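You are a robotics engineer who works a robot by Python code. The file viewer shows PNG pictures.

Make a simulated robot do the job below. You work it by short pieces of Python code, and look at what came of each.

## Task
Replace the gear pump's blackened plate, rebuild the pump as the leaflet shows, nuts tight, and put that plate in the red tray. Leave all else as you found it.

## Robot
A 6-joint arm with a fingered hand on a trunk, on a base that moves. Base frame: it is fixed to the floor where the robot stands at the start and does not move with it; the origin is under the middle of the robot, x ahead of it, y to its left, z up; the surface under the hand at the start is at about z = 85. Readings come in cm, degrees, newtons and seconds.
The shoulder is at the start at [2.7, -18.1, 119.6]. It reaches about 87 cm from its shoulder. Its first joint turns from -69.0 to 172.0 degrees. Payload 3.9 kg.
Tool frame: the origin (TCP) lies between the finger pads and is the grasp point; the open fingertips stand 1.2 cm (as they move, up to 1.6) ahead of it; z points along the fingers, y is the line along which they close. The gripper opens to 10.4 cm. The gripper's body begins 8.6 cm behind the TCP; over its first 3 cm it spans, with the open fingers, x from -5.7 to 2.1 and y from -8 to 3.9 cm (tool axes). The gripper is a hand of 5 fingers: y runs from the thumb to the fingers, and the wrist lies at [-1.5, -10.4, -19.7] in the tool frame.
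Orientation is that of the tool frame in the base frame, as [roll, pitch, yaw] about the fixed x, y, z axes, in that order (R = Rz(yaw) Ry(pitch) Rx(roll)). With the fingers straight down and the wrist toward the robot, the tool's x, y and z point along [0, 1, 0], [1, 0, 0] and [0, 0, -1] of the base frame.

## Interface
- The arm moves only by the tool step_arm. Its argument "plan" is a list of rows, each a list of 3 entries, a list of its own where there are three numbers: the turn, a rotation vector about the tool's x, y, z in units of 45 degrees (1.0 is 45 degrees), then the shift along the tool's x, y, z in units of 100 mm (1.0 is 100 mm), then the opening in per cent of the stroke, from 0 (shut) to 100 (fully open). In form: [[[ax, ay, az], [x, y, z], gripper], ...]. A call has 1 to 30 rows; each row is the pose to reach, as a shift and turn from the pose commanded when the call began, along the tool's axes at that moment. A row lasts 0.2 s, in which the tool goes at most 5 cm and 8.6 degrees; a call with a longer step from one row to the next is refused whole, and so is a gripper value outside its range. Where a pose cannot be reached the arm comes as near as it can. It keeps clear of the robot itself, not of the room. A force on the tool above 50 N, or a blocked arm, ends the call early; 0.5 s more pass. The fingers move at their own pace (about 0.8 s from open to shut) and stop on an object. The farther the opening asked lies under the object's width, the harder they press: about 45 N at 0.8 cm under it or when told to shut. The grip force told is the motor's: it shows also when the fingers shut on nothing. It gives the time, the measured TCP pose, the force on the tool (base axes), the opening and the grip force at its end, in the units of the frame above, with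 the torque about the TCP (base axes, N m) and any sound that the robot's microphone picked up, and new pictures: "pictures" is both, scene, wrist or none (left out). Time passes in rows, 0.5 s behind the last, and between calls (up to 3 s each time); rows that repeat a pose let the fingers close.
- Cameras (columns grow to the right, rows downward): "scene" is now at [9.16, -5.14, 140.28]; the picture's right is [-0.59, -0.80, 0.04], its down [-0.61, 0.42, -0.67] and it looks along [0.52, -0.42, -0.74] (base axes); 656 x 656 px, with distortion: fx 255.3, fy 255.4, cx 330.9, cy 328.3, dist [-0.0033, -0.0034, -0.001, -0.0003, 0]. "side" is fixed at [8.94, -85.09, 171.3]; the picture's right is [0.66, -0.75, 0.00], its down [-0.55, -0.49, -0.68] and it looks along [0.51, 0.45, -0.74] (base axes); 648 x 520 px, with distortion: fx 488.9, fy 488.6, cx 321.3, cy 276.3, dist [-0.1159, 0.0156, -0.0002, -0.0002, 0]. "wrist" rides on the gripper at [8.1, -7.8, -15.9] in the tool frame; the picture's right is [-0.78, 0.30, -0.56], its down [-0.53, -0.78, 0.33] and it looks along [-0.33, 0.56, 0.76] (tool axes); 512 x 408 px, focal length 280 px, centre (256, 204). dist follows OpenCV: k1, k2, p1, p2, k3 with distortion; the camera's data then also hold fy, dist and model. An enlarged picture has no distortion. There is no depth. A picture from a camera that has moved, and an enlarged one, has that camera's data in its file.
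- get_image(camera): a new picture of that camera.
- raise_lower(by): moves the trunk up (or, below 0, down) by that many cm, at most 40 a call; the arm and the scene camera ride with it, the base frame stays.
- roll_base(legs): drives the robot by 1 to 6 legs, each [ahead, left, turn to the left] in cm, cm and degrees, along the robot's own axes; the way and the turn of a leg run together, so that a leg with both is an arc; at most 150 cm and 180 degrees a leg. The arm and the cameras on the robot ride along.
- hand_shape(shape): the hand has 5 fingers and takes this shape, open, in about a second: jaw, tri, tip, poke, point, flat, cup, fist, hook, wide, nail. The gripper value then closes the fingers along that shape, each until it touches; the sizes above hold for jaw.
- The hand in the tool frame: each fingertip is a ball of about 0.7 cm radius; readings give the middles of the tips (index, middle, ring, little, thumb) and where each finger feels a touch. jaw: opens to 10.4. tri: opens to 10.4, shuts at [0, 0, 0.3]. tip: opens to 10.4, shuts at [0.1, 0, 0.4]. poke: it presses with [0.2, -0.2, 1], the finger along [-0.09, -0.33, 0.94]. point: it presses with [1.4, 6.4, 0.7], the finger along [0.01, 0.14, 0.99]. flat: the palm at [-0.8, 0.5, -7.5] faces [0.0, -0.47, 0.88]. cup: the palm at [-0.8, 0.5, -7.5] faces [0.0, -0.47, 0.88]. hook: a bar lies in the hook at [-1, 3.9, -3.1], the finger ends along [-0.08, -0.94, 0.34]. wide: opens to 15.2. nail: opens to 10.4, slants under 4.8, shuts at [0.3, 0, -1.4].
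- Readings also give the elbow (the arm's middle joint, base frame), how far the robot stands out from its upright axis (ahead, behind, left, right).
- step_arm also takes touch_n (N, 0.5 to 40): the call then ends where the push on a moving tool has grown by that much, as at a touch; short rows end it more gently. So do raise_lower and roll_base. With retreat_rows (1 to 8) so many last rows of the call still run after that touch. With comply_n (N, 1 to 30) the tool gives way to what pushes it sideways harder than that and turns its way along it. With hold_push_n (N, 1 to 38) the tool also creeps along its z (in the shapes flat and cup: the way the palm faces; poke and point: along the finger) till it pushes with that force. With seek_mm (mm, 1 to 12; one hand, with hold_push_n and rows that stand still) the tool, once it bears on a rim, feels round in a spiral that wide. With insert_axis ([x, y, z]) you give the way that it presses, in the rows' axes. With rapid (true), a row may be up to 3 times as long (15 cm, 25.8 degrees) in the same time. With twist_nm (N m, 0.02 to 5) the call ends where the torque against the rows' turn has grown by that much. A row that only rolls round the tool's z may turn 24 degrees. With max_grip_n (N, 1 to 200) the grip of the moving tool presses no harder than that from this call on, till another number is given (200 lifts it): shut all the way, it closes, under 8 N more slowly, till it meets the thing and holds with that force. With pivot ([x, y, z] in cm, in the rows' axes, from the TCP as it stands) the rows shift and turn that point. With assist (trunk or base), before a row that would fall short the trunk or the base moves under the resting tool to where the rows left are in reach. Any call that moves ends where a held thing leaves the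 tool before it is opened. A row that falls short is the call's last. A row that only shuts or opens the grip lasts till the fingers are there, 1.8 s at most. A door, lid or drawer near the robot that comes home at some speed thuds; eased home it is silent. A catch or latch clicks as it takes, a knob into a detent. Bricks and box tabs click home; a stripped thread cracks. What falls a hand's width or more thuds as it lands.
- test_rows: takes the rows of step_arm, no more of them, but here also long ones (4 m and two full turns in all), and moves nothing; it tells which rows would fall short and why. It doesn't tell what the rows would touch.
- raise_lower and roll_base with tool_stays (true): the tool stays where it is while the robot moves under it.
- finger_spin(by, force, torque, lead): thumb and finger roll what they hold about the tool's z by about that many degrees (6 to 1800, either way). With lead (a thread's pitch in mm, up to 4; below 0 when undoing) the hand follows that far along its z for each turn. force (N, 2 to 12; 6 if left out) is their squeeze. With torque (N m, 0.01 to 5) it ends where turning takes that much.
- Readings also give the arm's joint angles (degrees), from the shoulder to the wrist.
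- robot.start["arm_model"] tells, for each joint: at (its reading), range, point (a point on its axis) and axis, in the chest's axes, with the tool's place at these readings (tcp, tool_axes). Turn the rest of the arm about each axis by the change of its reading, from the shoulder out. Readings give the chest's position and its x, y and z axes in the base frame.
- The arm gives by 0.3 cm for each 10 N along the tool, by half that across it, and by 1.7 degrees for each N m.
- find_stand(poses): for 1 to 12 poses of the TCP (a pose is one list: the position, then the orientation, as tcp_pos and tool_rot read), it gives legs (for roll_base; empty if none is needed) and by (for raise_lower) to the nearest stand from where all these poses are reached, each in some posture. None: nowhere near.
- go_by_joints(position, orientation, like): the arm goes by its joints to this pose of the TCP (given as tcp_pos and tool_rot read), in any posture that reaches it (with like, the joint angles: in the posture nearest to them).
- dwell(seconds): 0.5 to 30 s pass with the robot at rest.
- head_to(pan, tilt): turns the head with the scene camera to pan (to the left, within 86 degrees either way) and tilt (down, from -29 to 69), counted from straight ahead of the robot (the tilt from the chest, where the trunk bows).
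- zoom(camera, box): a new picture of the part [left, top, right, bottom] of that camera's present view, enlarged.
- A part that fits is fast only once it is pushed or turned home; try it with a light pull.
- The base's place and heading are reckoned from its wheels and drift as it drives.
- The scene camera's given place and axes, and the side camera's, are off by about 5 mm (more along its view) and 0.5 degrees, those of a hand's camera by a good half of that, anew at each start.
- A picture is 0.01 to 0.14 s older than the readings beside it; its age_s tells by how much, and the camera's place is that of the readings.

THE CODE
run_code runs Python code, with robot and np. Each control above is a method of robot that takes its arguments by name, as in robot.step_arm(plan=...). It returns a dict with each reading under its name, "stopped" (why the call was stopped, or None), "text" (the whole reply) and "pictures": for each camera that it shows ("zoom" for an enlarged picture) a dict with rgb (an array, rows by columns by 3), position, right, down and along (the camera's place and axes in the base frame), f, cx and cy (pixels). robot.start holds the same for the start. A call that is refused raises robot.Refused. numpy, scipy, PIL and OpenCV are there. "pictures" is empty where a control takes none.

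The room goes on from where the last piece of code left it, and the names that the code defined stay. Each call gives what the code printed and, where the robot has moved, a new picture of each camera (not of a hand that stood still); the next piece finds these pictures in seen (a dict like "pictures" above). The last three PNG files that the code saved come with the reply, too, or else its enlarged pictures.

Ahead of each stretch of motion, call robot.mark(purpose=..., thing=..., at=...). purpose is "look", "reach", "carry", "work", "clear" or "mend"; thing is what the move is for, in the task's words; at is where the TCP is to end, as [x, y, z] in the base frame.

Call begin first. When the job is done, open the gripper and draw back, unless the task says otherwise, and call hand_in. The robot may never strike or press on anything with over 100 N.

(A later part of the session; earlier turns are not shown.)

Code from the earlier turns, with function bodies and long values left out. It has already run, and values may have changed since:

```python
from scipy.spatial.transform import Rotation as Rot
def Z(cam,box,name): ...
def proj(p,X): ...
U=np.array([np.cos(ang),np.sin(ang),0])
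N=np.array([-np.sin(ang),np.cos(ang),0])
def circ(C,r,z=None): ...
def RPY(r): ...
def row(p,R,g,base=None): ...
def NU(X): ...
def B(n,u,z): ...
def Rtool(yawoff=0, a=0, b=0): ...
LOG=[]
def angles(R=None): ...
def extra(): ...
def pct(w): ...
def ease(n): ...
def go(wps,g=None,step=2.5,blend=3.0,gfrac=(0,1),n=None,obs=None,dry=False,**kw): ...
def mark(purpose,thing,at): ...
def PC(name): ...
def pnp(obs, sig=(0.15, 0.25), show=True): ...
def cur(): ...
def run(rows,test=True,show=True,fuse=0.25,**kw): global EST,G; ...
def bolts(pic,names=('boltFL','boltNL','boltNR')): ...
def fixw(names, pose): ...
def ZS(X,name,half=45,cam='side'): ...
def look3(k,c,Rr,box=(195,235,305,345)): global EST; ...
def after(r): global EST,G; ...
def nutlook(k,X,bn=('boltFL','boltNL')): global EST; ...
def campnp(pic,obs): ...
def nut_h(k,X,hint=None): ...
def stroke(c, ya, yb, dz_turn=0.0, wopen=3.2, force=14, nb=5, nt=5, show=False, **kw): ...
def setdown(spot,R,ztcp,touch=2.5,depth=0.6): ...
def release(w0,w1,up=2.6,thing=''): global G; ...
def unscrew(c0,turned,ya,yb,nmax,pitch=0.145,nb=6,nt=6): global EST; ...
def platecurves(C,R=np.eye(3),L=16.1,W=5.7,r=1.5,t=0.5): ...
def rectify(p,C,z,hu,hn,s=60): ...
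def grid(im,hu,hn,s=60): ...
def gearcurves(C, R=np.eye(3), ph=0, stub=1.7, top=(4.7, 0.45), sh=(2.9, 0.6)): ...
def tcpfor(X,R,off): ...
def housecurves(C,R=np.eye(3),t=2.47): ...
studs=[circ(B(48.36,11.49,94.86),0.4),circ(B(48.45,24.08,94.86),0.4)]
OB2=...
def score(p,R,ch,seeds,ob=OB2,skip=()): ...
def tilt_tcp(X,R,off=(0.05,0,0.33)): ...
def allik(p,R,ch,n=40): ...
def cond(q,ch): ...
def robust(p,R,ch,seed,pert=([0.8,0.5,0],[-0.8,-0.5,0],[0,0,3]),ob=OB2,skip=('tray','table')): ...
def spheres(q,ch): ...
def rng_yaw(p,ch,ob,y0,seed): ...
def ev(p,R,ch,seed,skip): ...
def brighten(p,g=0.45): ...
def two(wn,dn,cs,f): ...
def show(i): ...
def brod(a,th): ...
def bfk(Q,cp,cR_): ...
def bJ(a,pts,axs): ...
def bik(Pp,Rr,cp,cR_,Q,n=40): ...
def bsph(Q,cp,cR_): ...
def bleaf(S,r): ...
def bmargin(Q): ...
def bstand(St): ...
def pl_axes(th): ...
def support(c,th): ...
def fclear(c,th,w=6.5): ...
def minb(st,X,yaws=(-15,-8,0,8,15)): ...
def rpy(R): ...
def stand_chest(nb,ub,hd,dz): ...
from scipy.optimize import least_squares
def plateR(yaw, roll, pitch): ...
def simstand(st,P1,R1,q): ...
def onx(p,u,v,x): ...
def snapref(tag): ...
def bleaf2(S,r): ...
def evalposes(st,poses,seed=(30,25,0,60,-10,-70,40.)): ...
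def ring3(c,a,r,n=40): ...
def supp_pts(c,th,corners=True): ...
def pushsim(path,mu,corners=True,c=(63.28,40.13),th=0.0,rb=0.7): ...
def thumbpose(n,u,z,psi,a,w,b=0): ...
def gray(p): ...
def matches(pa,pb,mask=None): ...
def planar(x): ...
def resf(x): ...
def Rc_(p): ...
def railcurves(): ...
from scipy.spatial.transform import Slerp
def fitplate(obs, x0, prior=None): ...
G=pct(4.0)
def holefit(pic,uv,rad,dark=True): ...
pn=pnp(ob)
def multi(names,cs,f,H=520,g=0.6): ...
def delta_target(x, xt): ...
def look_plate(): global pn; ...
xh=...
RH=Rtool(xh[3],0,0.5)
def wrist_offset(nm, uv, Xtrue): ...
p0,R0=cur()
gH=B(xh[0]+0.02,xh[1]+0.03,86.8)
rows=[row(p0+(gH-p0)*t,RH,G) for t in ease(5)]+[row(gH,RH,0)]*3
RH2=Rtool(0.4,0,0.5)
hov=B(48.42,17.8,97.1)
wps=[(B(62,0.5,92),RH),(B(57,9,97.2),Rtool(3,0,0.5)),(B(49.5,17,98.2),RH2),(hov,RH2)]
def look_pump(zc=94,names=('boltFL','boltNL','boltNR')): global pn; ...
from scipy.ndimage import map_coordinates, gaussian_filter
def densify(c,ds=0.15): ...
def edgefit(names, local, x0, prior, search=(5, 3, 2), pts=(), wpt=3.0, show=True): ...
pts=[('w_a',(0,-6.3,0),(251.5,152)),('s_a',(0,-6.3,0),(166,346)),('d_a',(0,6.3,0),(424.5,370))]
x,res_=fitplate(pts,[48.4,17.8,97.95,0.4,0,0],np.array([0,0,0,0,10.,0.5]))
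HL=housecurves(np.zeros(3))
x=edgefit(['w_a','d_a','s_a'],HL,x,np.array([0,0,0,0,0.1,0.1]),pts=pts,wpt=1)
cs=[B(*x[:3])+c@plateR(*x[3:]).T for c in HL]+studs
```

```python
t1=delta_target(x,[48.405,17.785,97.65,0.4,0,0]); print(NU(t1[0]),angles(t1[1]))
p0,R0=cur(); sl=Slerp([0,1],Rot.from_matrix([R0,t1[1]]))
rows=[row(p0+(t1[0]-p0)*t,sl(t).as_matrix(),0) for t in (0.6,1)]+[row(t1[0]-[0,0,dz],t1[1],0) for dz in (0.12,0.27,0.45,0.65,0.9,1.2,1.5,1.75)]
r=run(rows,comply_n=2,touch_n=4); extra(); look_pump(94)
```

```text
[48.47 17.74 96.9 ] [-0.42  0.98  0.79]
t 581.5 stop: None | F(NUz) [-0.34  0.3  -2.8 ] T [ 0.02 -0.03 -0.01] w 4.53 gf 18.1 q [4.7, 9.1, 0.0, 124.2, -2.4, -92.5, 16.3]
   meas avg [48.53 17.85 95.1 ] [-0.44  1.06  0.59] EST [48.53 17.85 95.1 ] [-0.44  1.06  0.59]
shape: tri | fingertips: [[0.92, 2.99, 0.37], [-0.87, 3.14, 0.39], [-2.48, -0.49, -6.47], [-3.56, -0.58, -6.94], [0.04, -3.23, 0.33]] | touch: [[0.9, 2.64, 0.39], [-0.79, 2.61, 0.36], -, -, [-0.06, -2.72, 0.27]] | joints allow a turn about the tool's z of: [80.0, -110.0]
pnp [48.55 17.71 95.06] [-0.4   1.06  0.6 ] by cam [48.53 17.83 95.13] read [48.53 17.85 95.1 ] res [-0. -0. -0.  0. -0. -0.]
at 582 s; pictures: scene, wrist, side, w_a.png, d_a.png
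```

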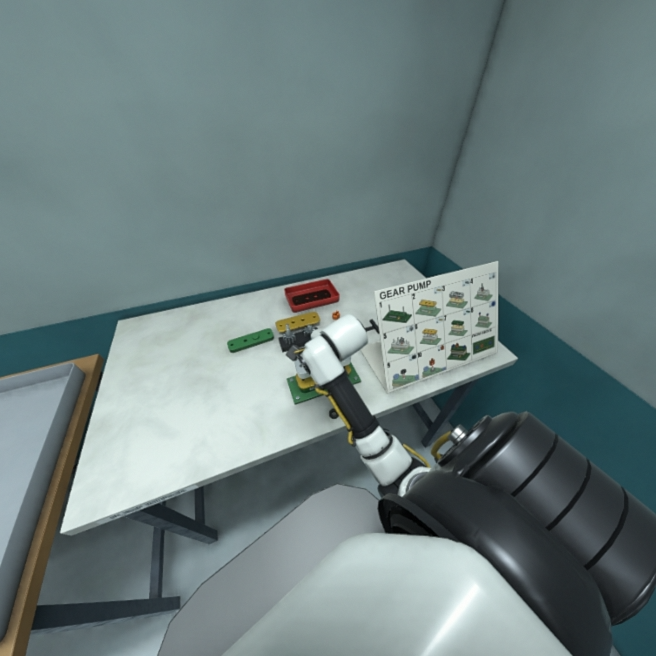

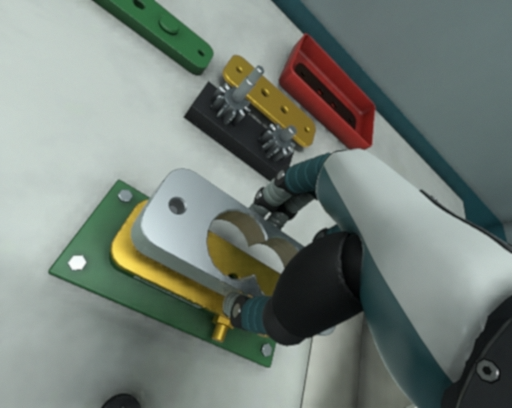

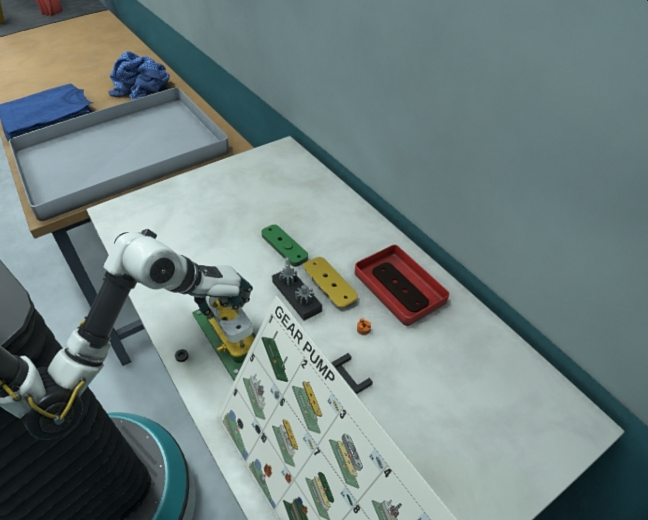

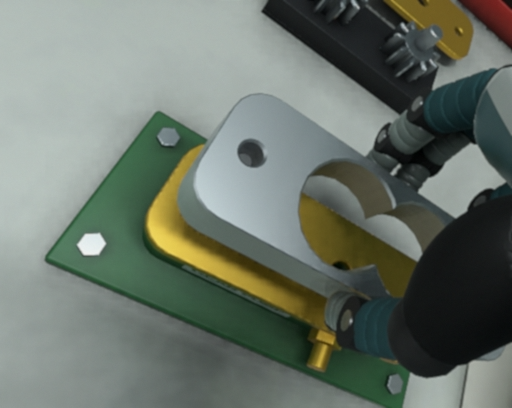

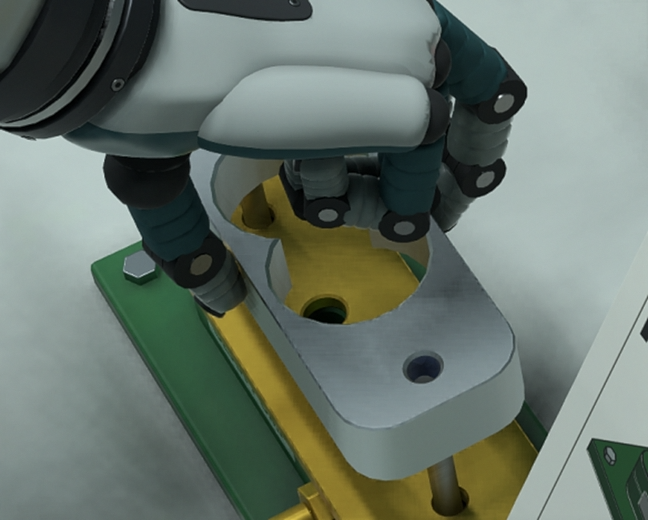

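```python
p0,R0=cur(); dzt=p0[2]-90.95
r=run([row(p0+[0,0,-dzt*t],R0,0) for t in ease(11)],comply_n=2,touch_n=5); extra(); look_pump(91,('boltFL','boltNL'))
```

```text
t 583.9 stop: None | F(NUz) [-0.22 -0.05 -0.8 ] T [-0.01 -0.06  0.02] w 4.53 gf 18.1 q [1.0, 8.2, 0.0, 119.9, -3.6, -84.5, 16.7]
   meas avg [48.54 17.71 91.07] [-0.4   1.    0.61] EST [48.54 17.71 91.07] [-0.4   1.    0.61]
shape: tri | fingertips: [[0.92, 2.99, 0.37], [-0.87, 3.14, 0.39], [-2.48, -0.49, -6.47], [-3.56, -0.58, -6.94], [0.04, -3.23, 0.33]] | touch: [[0.88, 2.67, 0.36], [-0.81, 2.59, 0.45], -, -, [0.03, -2.75, 0.3]] | joints allow a turn about the tool's z of: [30.0, -110.0]
pnp [48.53 17.71 91.08] [-0.41  1.03  0.61] by cam [48.61 17.67 91.11] read [48.54 17.71 91.07] res [-0.  0. -0.  0.]
at 584 s; pictures: scene, wrist, side, w_a.png, d_a.png
```

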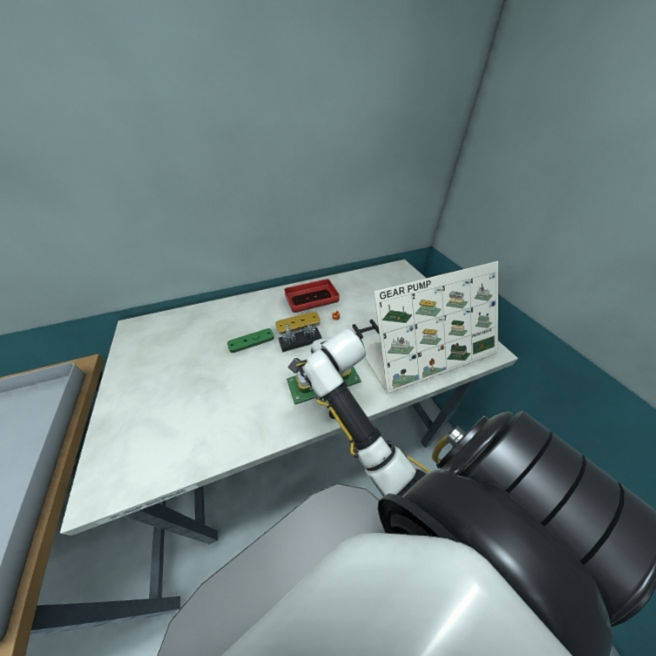

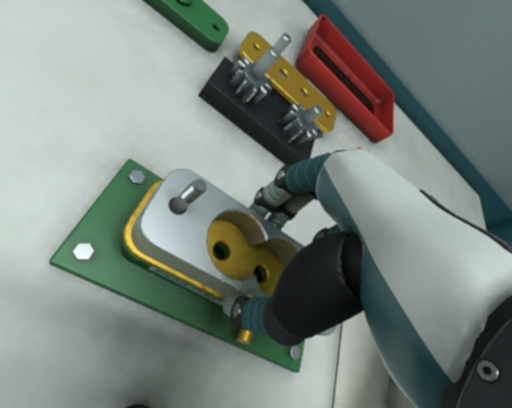

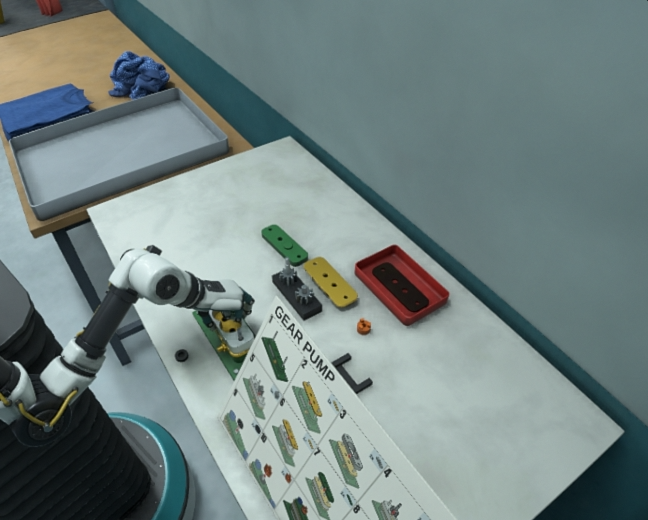

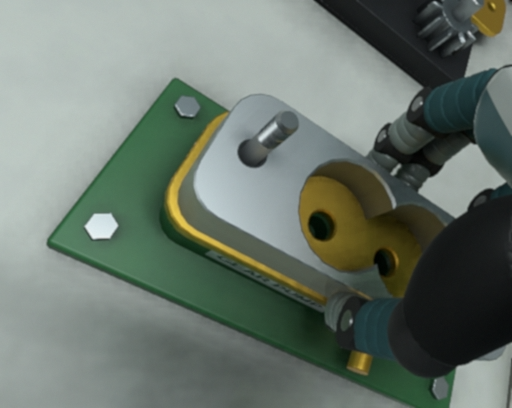

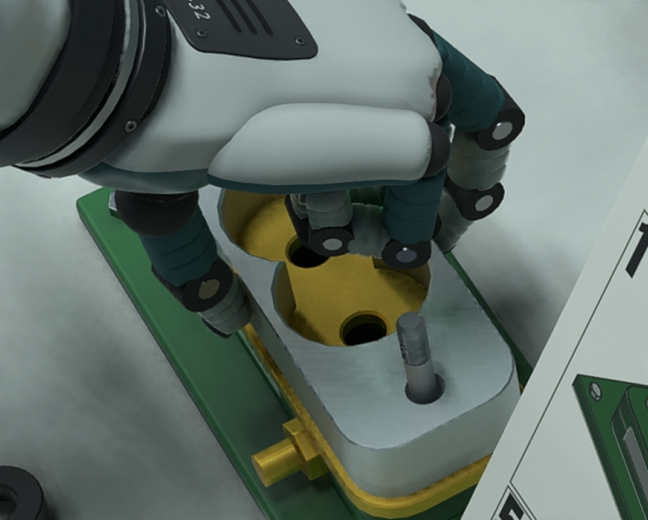

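```python
for i in list(range(116,136))+list(range(151,159)):
    r=LOG[i]; p=np.array(r['tcp_pos']); ft=r['fingertips']
    print(i,r['t'],r['shape'],NU(p),round(angles(RPY(r['tool_rot']))[0]),'F',NU(r['ft_force']),'w',r['grip_width'],'gf',r['grip_force'],ft[0],ft[1],ft[4],r.get('touch'),(r['stopped'] or '')[14:50])
ZS(B(66.5,15.7,90.5),'d_g',28); ZS(B(66.5,15.7,90.5),'s_g',22,'scene')
```

```text
116 384.2 tri [48.28 16.08 98.59] 0 F [ 0.05  0.19 -0.5 ] w 8.03 gf 0.0 [0.96, 4.72, 0.39] [-0.86, 4.68, 0.39] [0.0, -4.76, 0.28] None 
117 385.1 tip [48.28 16.08 98.59] 0 F [ 0.04 -0.63 -0.3 ] w 9.15 gf 0.1 [-0.04, 5.77, 0.23] [-0.88, -0.23, -4.29] [-0.07, -5.9, 0.14] None 
118 387.8 tip [48.35 16.13 94.03] 0 F [-0.34 -0.12  0.4 ] w 2.72 gf 0.0 [0.01, 1.92, 0.39] [-0.91, -0.39, -4.84] [-0.02, -2.04, 0.32] None 
119 389.2 tip [48.32 16.01 94.  ] 0 F [0.06 0.61 0.5 ] w 1.07 gf 16.5 [0.14, 1.0, 0.25] [-0.93, -0.4, -4.98] [-0.04, -1.21, 0.27] [[0.05, 0.62, 0.28], None, None, None, [0.01, -0.59, 0.32]] 
120 390.5 tip [48.34 16.05 95.8 ] 0 F [ 0.56  0.16 -2.6 ] w 1.01 gf 16.6 [0.14, 1.0, 0.25] [-0.94, -0.21, -5.74] [-0.01, -1.0, 0.38] [[0.16, 0.59, 0.28], None, None, None, [0.14, -0.51, 0.31]] 
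121 393.0 tip [ 48.37  16.14 100.57] 0 F [ 0.41 -0.01 -2.4 ] w 1.01 gf 16.7 [0.14, 1.0, 0.25] [-0.94, -0.21, -5.74] [-0.01, -1.0, 0.38] [[0.13, 0.62, 0.34], None, None, None, [0.08, -0.52, 0.28]] 
122 397.5 tip [66.44 12.23 94.17] 0 F [ 0.81 -0.84 -2.1 ] w 0.98 gf 17.0 [0.13, 1.07, 0.31] [-0.94, -0.21, -5.74] [0.07, -1.02, 0.11] [[0.08, 0.66, 0.31], None, None, None, [0.09, -0.51, 0.37]] 
123 399.8 tip [66.53 12.23 92.06] 0 F [-0.46 -0.19 -1.1 ] w 0.98 gf 17.1 [0.13, 1.07, 0.31] [-0.94, -0.21, -5.74] [0.07, -1.02, 0.11] [[0.16, 0.67, 0.3], None, None, None, [0.09, -0.44, 0.24]]  9: the force on the tool changed by
124 402.5 tip [66.48 12.33 96.6 ] 0 F [-0.23  0.68  0.3 ] w 2.93 gf 0.0 [-0.01, 2.01, 0.41] [-0.81, -0.44, -4.9] [-0.04, -2.2, 0.25] None 
125 406.6 tip [48.42 19.6  93.82] 0 F [ 0.29 -0.08 -0.2 ] w 2.93 gf 0.0 [-0.01, 2.01, 0.41] [-0.81, -0.44, -4.9] [-0.04, -2.2, 0.25] None 
126 408.2 tip [48.41 19.58 93.26] 0 F [ 0.19 -0.46  0.4 ] w 1.59 gf 8.3 [0.28, 0.81, 0.16] [-0.75, -0.38, -5.58] [-0.04, -0.77, 0.12] [[0.17, 0.66, 0.05], None, None, None, [0.05, -0.59, 0.17]] 
127 409.9 tip [48.53 19.77 94.86] 0 F [-0.07  0.53 -0.3 ] w 0.5 gf 9.1 [0.08, 0.9, 0.3] [-0.86, -0.25, -4.8] [0.11, -0.3, 0.21] None  5: the held thing left the tool; th
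128 411.5 tip [48.36 19.63 93.08] 0 F [-0.04 -0.92  2.3 ] w 2.56 gf 0.1 [-0.02, 2.06, 0.42] [-0.91, -0.41, -4.66] [0.09, -2.11, 0.38] [None, None, None, None, [0.35, -2.36, 1.23]] 
129 413.2 tip [48.33 19.15 93.14] 0 F [  0.33 -11.26   0.6 ] w 0.69 gf 0.0 [0.4, 0.15, 0.13] [-0.75, -0.29, -5.19] [0.05, -0.39, 0.07] None 
130 415.5 tip [48.39 19.16 93.13] 0 F [-0.69  0.91  0.2 ] w 1.93 gf 0.1 [0.15, 1.61, 0.45] [-0.83, -0.39, -4.68] [-0.04, -1.69, 0.38] None 
131 416.3 tip [48.34 20.47 93.11] 0 F [ 0.37  0.21 -0.8 ] w 1.95 gf 0.0 [0.15, 1.61, 0.45] [-0.83, -0.39, -4.68] [-0.04, -1.69, 0.38] None 
132 417.1 tip [48.44 19.65 93.09] 0 F [-0.24 -0.14  0.2 ] w 1.95 gf 0.1 [0.15, 1.61, 0.45] [-0.83, -0.39, -4.68] [-0.04, -1.69, 0.38] None 
133 418.5 tip [48.43 19.61 93.06] 0 F [ 0.06 -0.95  1.6 ] w 0.94 gf 5.9 [0.05, 1.01, 0.32] [-0.79, -0.3, -5.19] [0.07, -1.2, 0.33] [[0.1, 0.5, 0.45], None, None, None, [-0.04, -0.57, 0.32]] 
134 420.2 tip [48.43 19.56 94.13] 0 F [ 1.42 -4.   -1.1 ] w 0.54 gf 10.8 [0.28, 0.48, 0.29] [-0.76, -0.19, -5.83] [0.27, -0.61, 0.11] [[-0.35, 0.53, 0.86], None, None, None, [-0.28, -0.61, 0.75]] 
135 422.8 tip [48.32 17.78 96.4 ] 1 F [-0.32 -0.02  0.7 ] w 7.2 gf 0.0 [-0.06, 4.11, 0.4] [-0.8, -0.37, -4.59] [0.05, -4.25, 0.31] None 
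151 461.9 tri [48.29 19.75 96.56] 18 F [-0.11 -0.8  -0.9 ] w 8.07 gf 0.0 [0.88, 4.68, 0.34] [-0.9, 4.72, 0.5] [-0.01, -4.69, 0.32] None 
152 462.8 tip [48.28 19.75 96.59] 18 F [-0.39  0.1   0.4 ] w 9.66 gf 0.1 [0.03, 5.59, 0.31] [-0.98, -0.38, -4.24] [0.04, -5.9, 0.15] None 
153 465.5 tip [48.44 19.81 91.57] 18 F [0.74 0.84 0.  ] w 5.26 gf 0.2 [0.01, 3.17, 0.41] [-0.83, -0.46, -4.78] [0.01, -3.54, 0.27] None 
154 467.6 tip [48.33 19.66 91.61] 18 F [-0.51 -0.38 -0.9 ] w 3.01 gf 12.3 [0.1, 2.16, 0.42] [-0.91, -0.36, -5.61] [0.03, -2.2, 0.27] [[0.13, 1.79, 0.36], None, None, None, [-0.02, -1.77, 0.33]] 
155 469.0 tip [48.31 19.56 92.63] 18 F [-0.23  0.68 -2.6 ] w 3.01 gf 11.5 [0.1, 2.16, 0.42] [-0.93, -0.23, -5.93] [0.03, -2.2, 0.27] [[0.1, 1.8, 0.42], None, None, None, [-0.02, -1.76, 0.3]] 
156 473.9 tip [66.2  19.14 91.52] 18 F [-0.68 -0.23 -2.1 ] w 2.98 gf 11.9 [0.1, 2.16, 0.42] [-0.93, -0.23, -5.93] [0.07, -2.21, 0.29] [[0.02, 1.79, 0.42], None, None, None, [0.13, -1.76, 0.24]] 
157 476.3 tip [66.4  19.37 89.54] 18 F [-0.77  0.62 -2.2 ] w 2.88 gf 11.6 [0.1, 2.16, 0.42] [-0.93, -0.23, -5.93] [0.07, -2.21, 0.29] [[0.13, 1.74, 0.42], None, None, None, [0.09, -1.79, 0.34]]  9: the force on the tool changed by
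158 478.5 tip [66.48 19.42 93.3 ] 18 F [ 0.8  0.3 -0.3] w 4.89 gf 0.1 [-0.05, 3.19, 0.4] [-0.91, -0.37, -4.75] [0.01, -3.39, 0.25] None 
at 584 s; pictures: d_g.png, s_g.png
```

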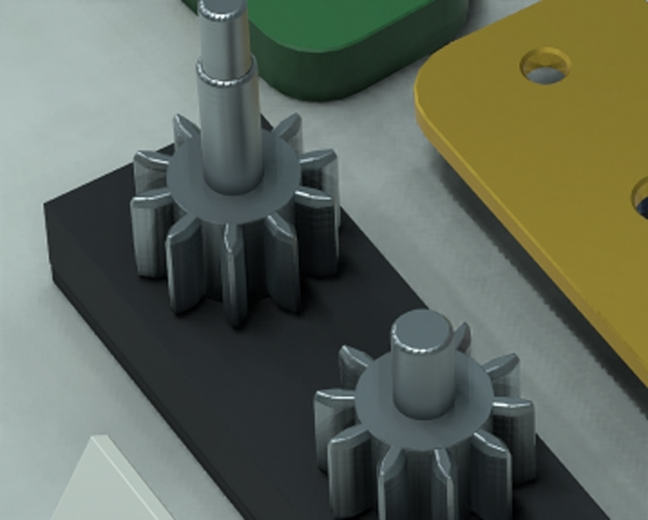

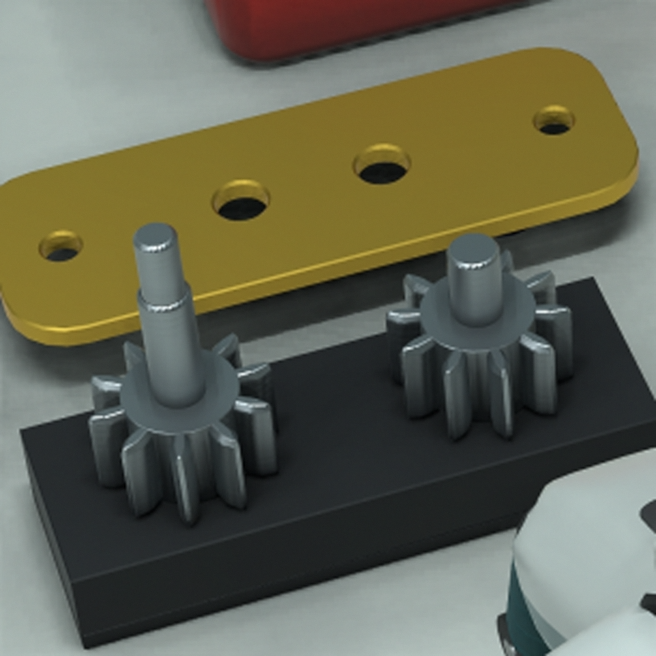

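```python
ZS(B(66.5,15.7,91.5),'d_g',32); pd=PC('d_g'); ps_=PC('s_g')
def gearlocal(kind):
    cs=[circ([0,0,0],1.32),circ([0,0,0],0.6)]
    cs+= [circ([0,0,4.68],0.38),circ([0,0,2.85],0.6)] if kind=='drive' else [circ([0,0,1.75],0.53)]
    return cs
def toothcurves(ph):
    out=[]
    for k in range(10):
        a=np.radians(ph+36*k); d=U*np.cos(a)+N*np.sin(a); out.append(np.array([d*1.32,d*2.05,d*2.05+[0,0,-2.35]]))
    return out
def gearw(x,kind,ph): return [B(*x[:3])+c@plateR(*x[3:]).T for c in gearlocal(kind)+toothcurves(ph)]
xd=edgefit(['d_g','s_g'],gearlocal('drive'),[66.5,12.25,89.7,0,0,0],np.array([0,0,0,100,0.5,0.5]),search=(7,4,2))
xi=edgefit(['d_g','s_g'],gearlocal('idler'),[66.47,19.2,89.7,0,0,0],np.array([0,0,0,100,0.5,0.5]),search=(7,4,2))
multi(['d_g','s_g'],gearw(xd,'drive',3)+gearw(xi,'idler',18),'b_ov.png',H=850)
```

```text
edgefit [66.5  12.18 89.81  0.   -1.08 -1.44] inliers 89 of 127
edgefit [66.56 19.21 89.79  0.    2.69  0.41] inliers 103 of 127
at 584 s; pictures: b_ov.png
```

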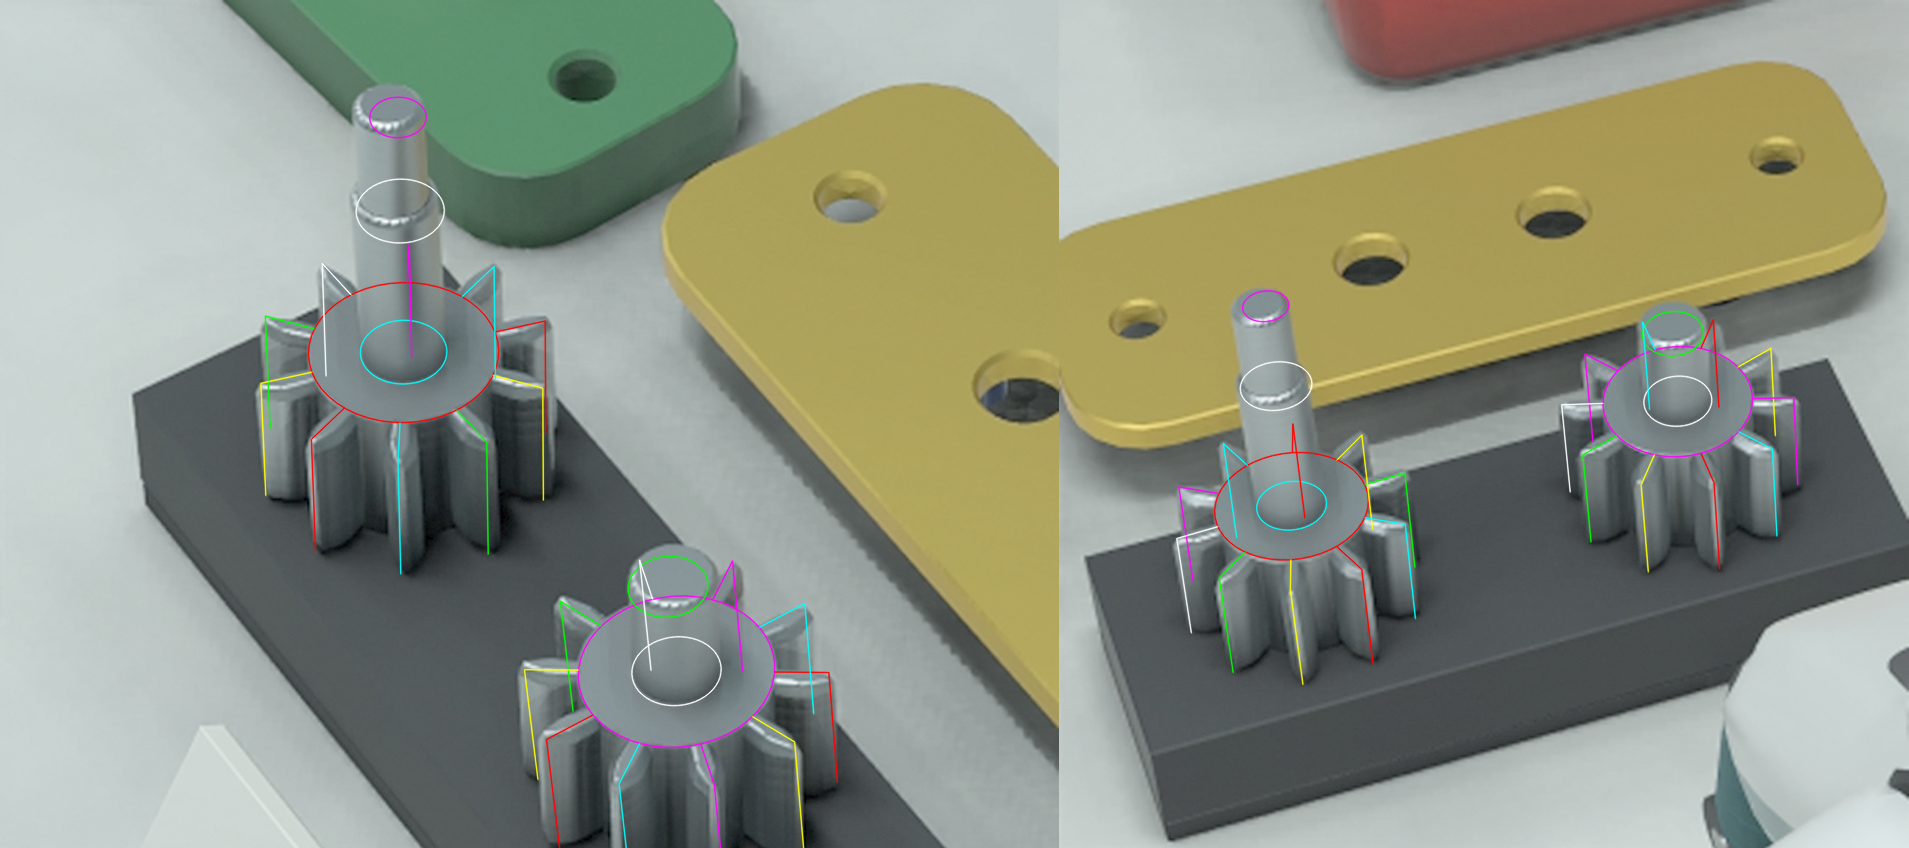

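```python
release(4.5,6.2,up=2.2,thing='housing')
RG=Rtool(0,0,0); gD=B(66.50-0.2,12.18,89.81+2.24)
mark('reach','drive gear',gD)
wps=[(B(50,17.5,96.2),RG),(B(62,13.5,97.2),RG),(gD+[0,0,4.6],RG),(gD+[0,0,0.0],RG)]
r=go(wps,g=pct(3.0),gfrac=(0.1,0.6),obs=OB2,step=2.4,blend=2.0,max_grip_n=35); extra()
Z('wrist',[170,150,330,340],'w_a'); ZS(gD,'d_a',25)
```

```text
t 586.6 stop: None | F(NUz) [ 0.4  -0.83 -0.8 ] T [0.02 0.   0.01] w 6.07 gf 0.0 q [2.9, 8.8, 0.0, 122.2, -2.9, -88.6, 16.6]
   meas avg [48.53 17.72 93.18] [-0.37  1.04  0.58] EST [48.54 17.71 93.25] [-0.39  1.01  0.6 ]
check: margin 21.3 max dq 6.0 {'leaf': (10.0, 'palm'), 'stud': (4.1, 'palm'), 'gear': (2.2, 'palm'), 'table': (10.8, 'palm'), 'tray': (12.5, 'palm'), 'col': (0.7, 'elbow')} q end [ 34.   4.   0.  76.  -6. -73.  14.]
t 590.8 stop: None | F(NUz) [-1.56 -0.41 -0.5 ] T [0.02 0.01 0.03] w 2.96 gf 0.0 q [33.0, 3.5, 0.0, 77.6, -5.7, -74.1, 13.6]
   meas avg [66.29 12.26 92.07] [ 0.03  0.12 -0.07] EST [66.3  12.2  92.05] [ 0.01  0.03 -0.02]
shape: tri | fingertips: [[0.92, 2.18, 0.41], [-0.91, 2.2, 0.34], [-2.52, -0.67, -5.49], [-3.57, -0.8, -6.18], [-0.09, -2.35, 0.31]] | joints allow a turn about the tool's z of: [90.0, -80.0]
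at 591 s; pictures: scene, wrist, side, w_a.png, d_a.png
```

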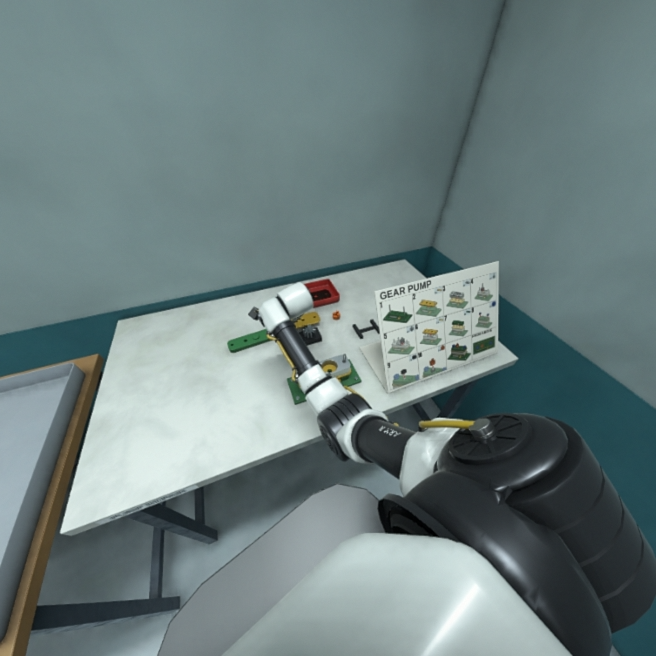

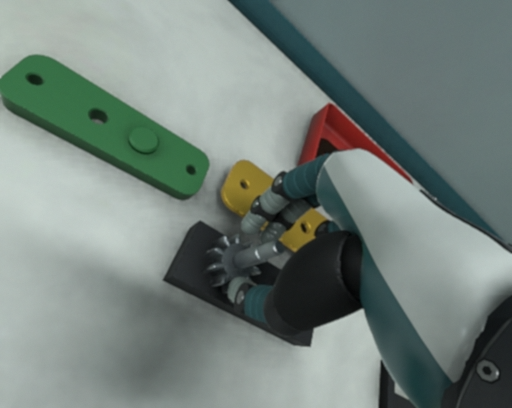

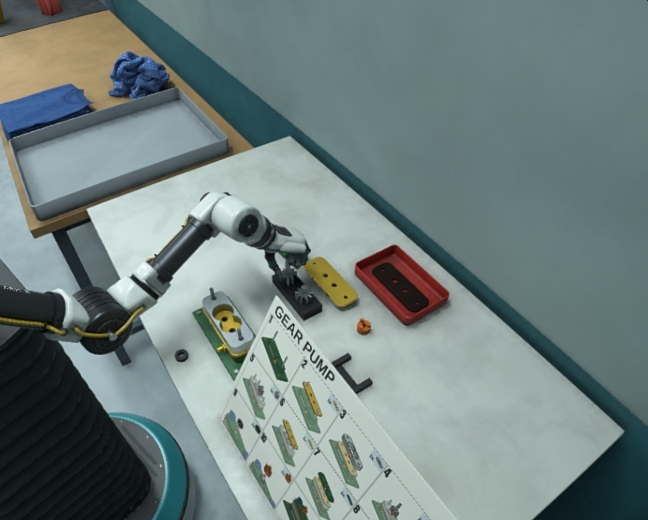

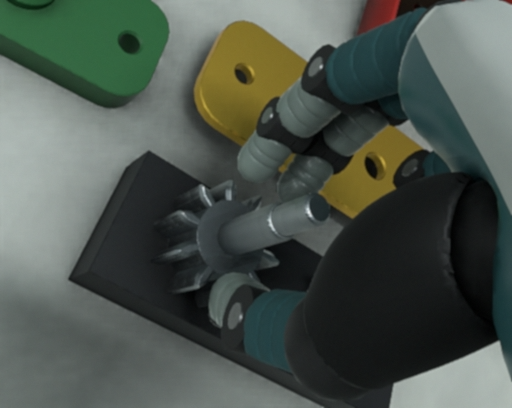

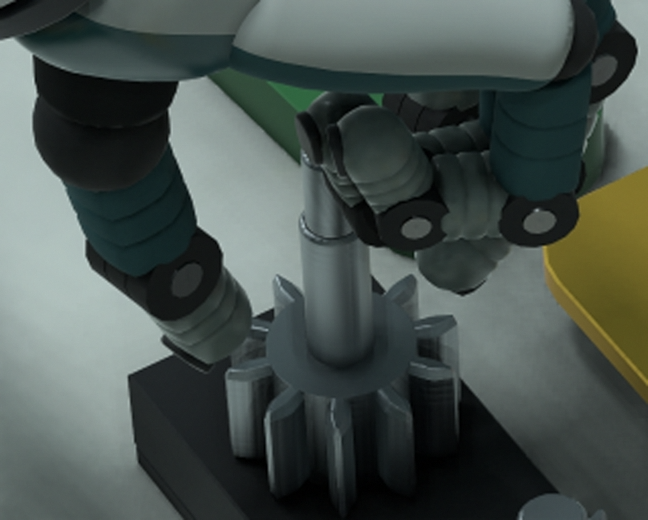

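```python
d=wrist_offset('w_a',(318,208),B(66.5,12.18,94.5)); print('true-EST',NU(d))
multi(['w_a'],gearw([66.5,12.18,89.81,0,0,0],'drive',4),'b_ov.png',H=800)
```

```text
true-EST [-0.07 -0.16  0.  ]
at 591 s; pictures: b_ov.png
```

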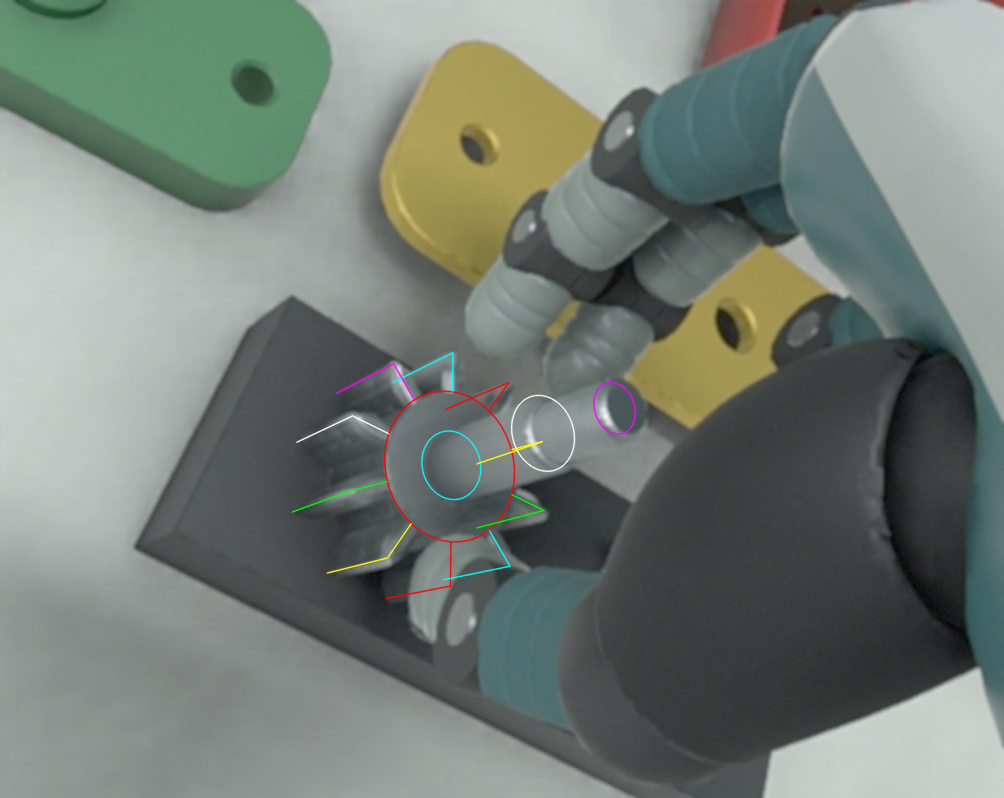

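```python
r=run([[[0,0,0],[0,0,0],0]]*2,test=False,max_grip_n=14); extra()
Z('wrist',[170,150,330,340],'w_a'); ZS(gD,'d_a',25)
```

```text
t 592.6 stop: None | F(NUz) [-0.16 -0.99  0.3 ] T [0.   0.   0.02] w 0.54 gf 10.0 q [33.0, 3.5, 0.0, 77.6, -5.7, -74.1, 13.6]
   meas avg [66.29 12.23 92.04] [ 0.04  0.11 -0.09] EST [66.3  12.2  92.05] [ 0.01  0.03 -0.02]
mean force: [-0.01, 0.11, -0.04] | shape: tri | fingertips: [[0.86, 0.8, 0.38], [-0.89, 1.08, 0.34], [-2.43, -0.7, -5.96], [-3.65, -0.85, -6.42], [-0.04, -0.9, 0.17]] | touch: [[0.39, 0.53, 0.38], [-0.47, 0.67, 0.43], -, -, [0.03, -0.28, 0.23]] | joints allow a turn about the tool's z of: [90.0, -80.0]
at 593 s; pictures: scene, wrist, side, w_a.png, d_a.png
```

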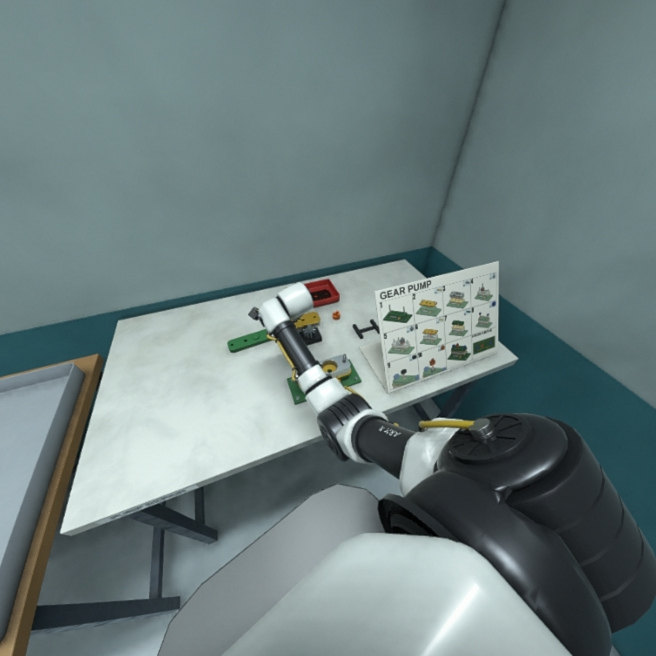

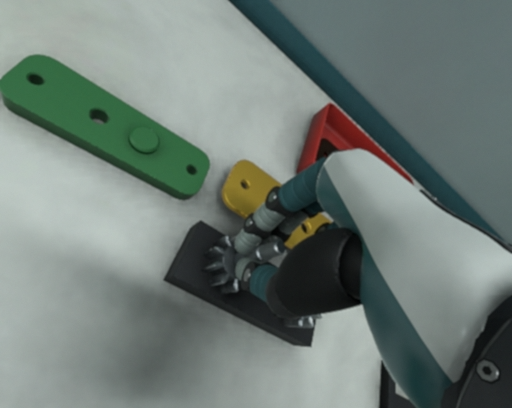

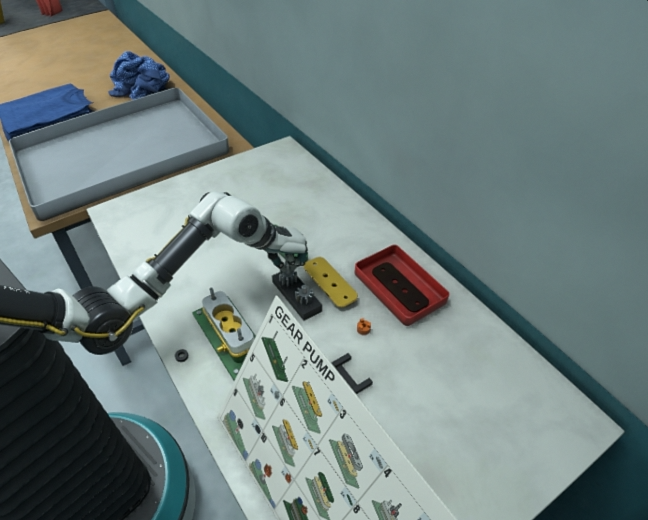

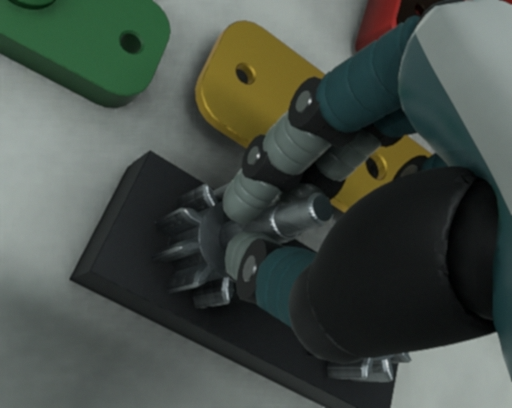

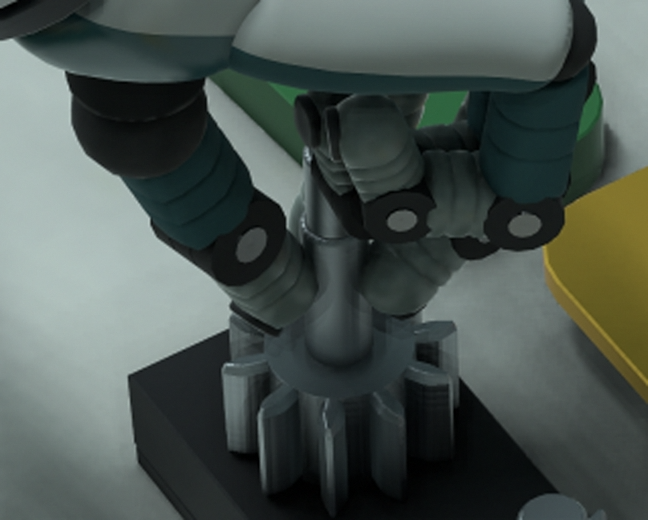

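```python
p0,R0=cur(); mark('carry','drive gear',B(48.2,15.98,94.1))
r=run([row(p0+[0,0,z],R0,0) for z in (0.08,0.3,0.65,1.0,1.3)]); extra()
Z('wrist',[170,150,330,340],'w_a'); ZS(gD,'d_a',25)
```

```text
t 594.1 stop: None | F(NUz) [ 1.21 -0.11 -2.7 ] T [-0.05  0.    0.02] w 0.51 gf 13.8 q [33.7, 3.6, 0.0, 78.9, -5.6, -76.1, 13.3]
   meas avg [66.3  12.19 93.37] [ 0.05  0.12 -0.08] EST [66.3  12.2  93.36] [ 0.02  0.05 -0.03]
shape: tri | fingertips: [[0.8, 0.6, 0.31], [-0.83, 1.17, 0.37], [-2.49, -0.32, -6.62], [-3.76, -0.51, -7.09], [-0.04, -0.82, 0.26]] | touch: [[0.39, 0.47, 0.32], [-0.44, 0.82, 0.45], -, -, [-0.16, -0.36, 0.16]] | joints allow a turn about the tool's z of: [90.0, -90.0]
at 594 s; pictures: scene, wrist, side, w_a.png, d_a.png
```

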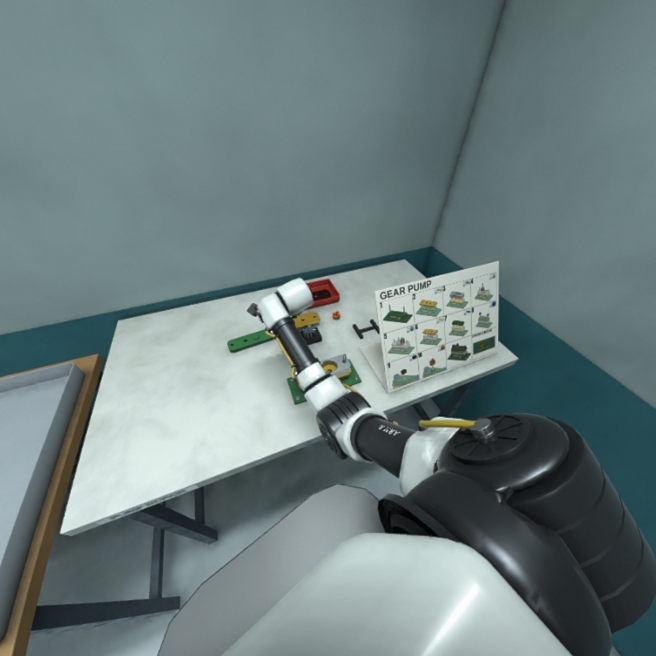

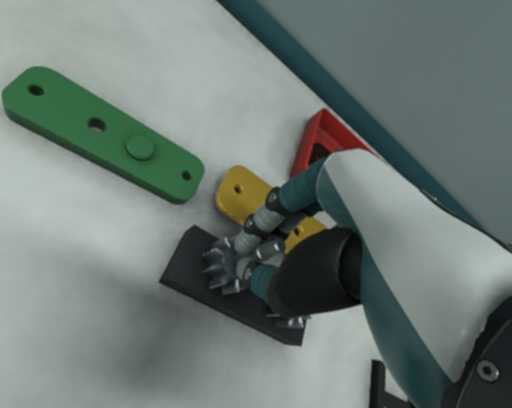

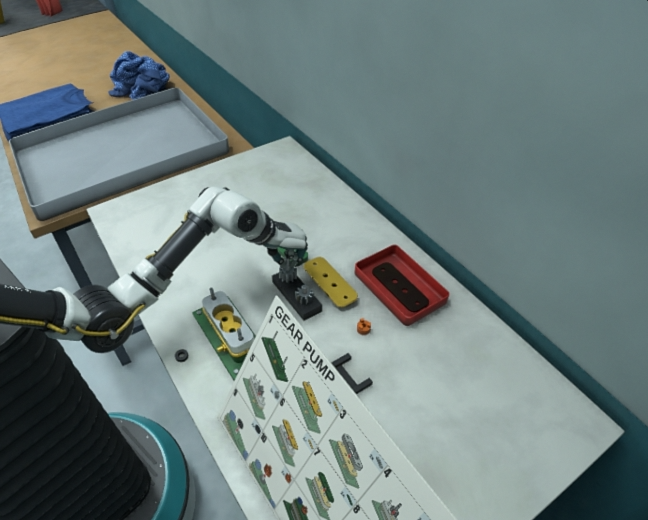

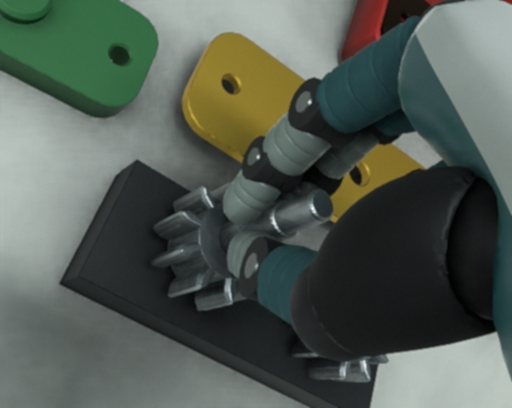

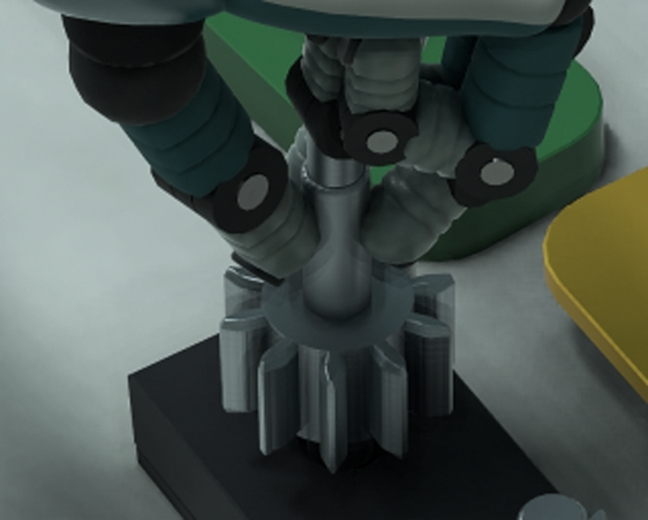

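```python
hov=B(48.4-0.22,15.95,97.1)
wps=[(B(66.3,12.2,95.5),RG),(B(62,13.5,98.6),RG),(B(52,15.8,99.5),RG),(hov+[0,0,2.3],RG),(hov,RG)]
r=go(wps,obs=OB2,step=2.3,blend=1.5); extra()
def look_gear(zc):
    global pn
    Z('wrist',[20,110,340,365],'w_a'); pn=pnp(bolts('w_a')); Z('wrist',[170,190,300,294],'w_b'); fixw(['w_a','w_b'],pn[:2])
    ZS(B(48.4,17,zc),'d_a',28); ZS(B(48.4,17,zc),'s_a',25,'scene')
look_gear(93.5)
```

```text
check: margin 14.0 max dq 5.6 {'leaf': (11.6, 'palm'), 'stud': (7.6, 'palm'), 'gear': (3.6, 'palm'), 'table': (12.4, 'palm'), 'tray': (13.6, 'palm'), 'col': (-1.5, 'elbow')} q end [  8.   5.   0. 126.  -4. -97.  14.]
t 597.8 stop: None | F(NUz) [-0.14  0.24 -1.8 ] T [-0.03 -0.03  0.  ] w 0.5 gf 14.2 q [8.0, 5.1, 0.0, 125.9, -4.5, -97.4, 13.8]
   meas avg [48.22 15.99 97.03] [0.04 0.04 0.1 ] EST [48.19 15.96 97.08] [0.01 0.01 0.02]
shape: tri | fingertips: [[0.94, 0.55, 0.32], [-1.06, 1.1, 0.32], [-2.49, -0.32, -6.62], [-3.76, -0.51, -7.09], [0.03, -0.76, 0.21]] | touch: [[0.45, 0.44, 0.41], [-0.65, 0.8, 0.44], -, -, [0.04, -0.24, 0.17]] | joints allow a turn about the tool's z of: [30.0, -110.0]
pnp [48.18 15.93 97.04] [0.11 0.05 0.06] by cam [48.25 16.03 97.04] read [48.19 15.96 97.08] res [-0. -0. -0.  0.  0. -0.]
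at 598 s; pictures: scene, wrist, side, w_b.png, d_a.png, s_a.png
```

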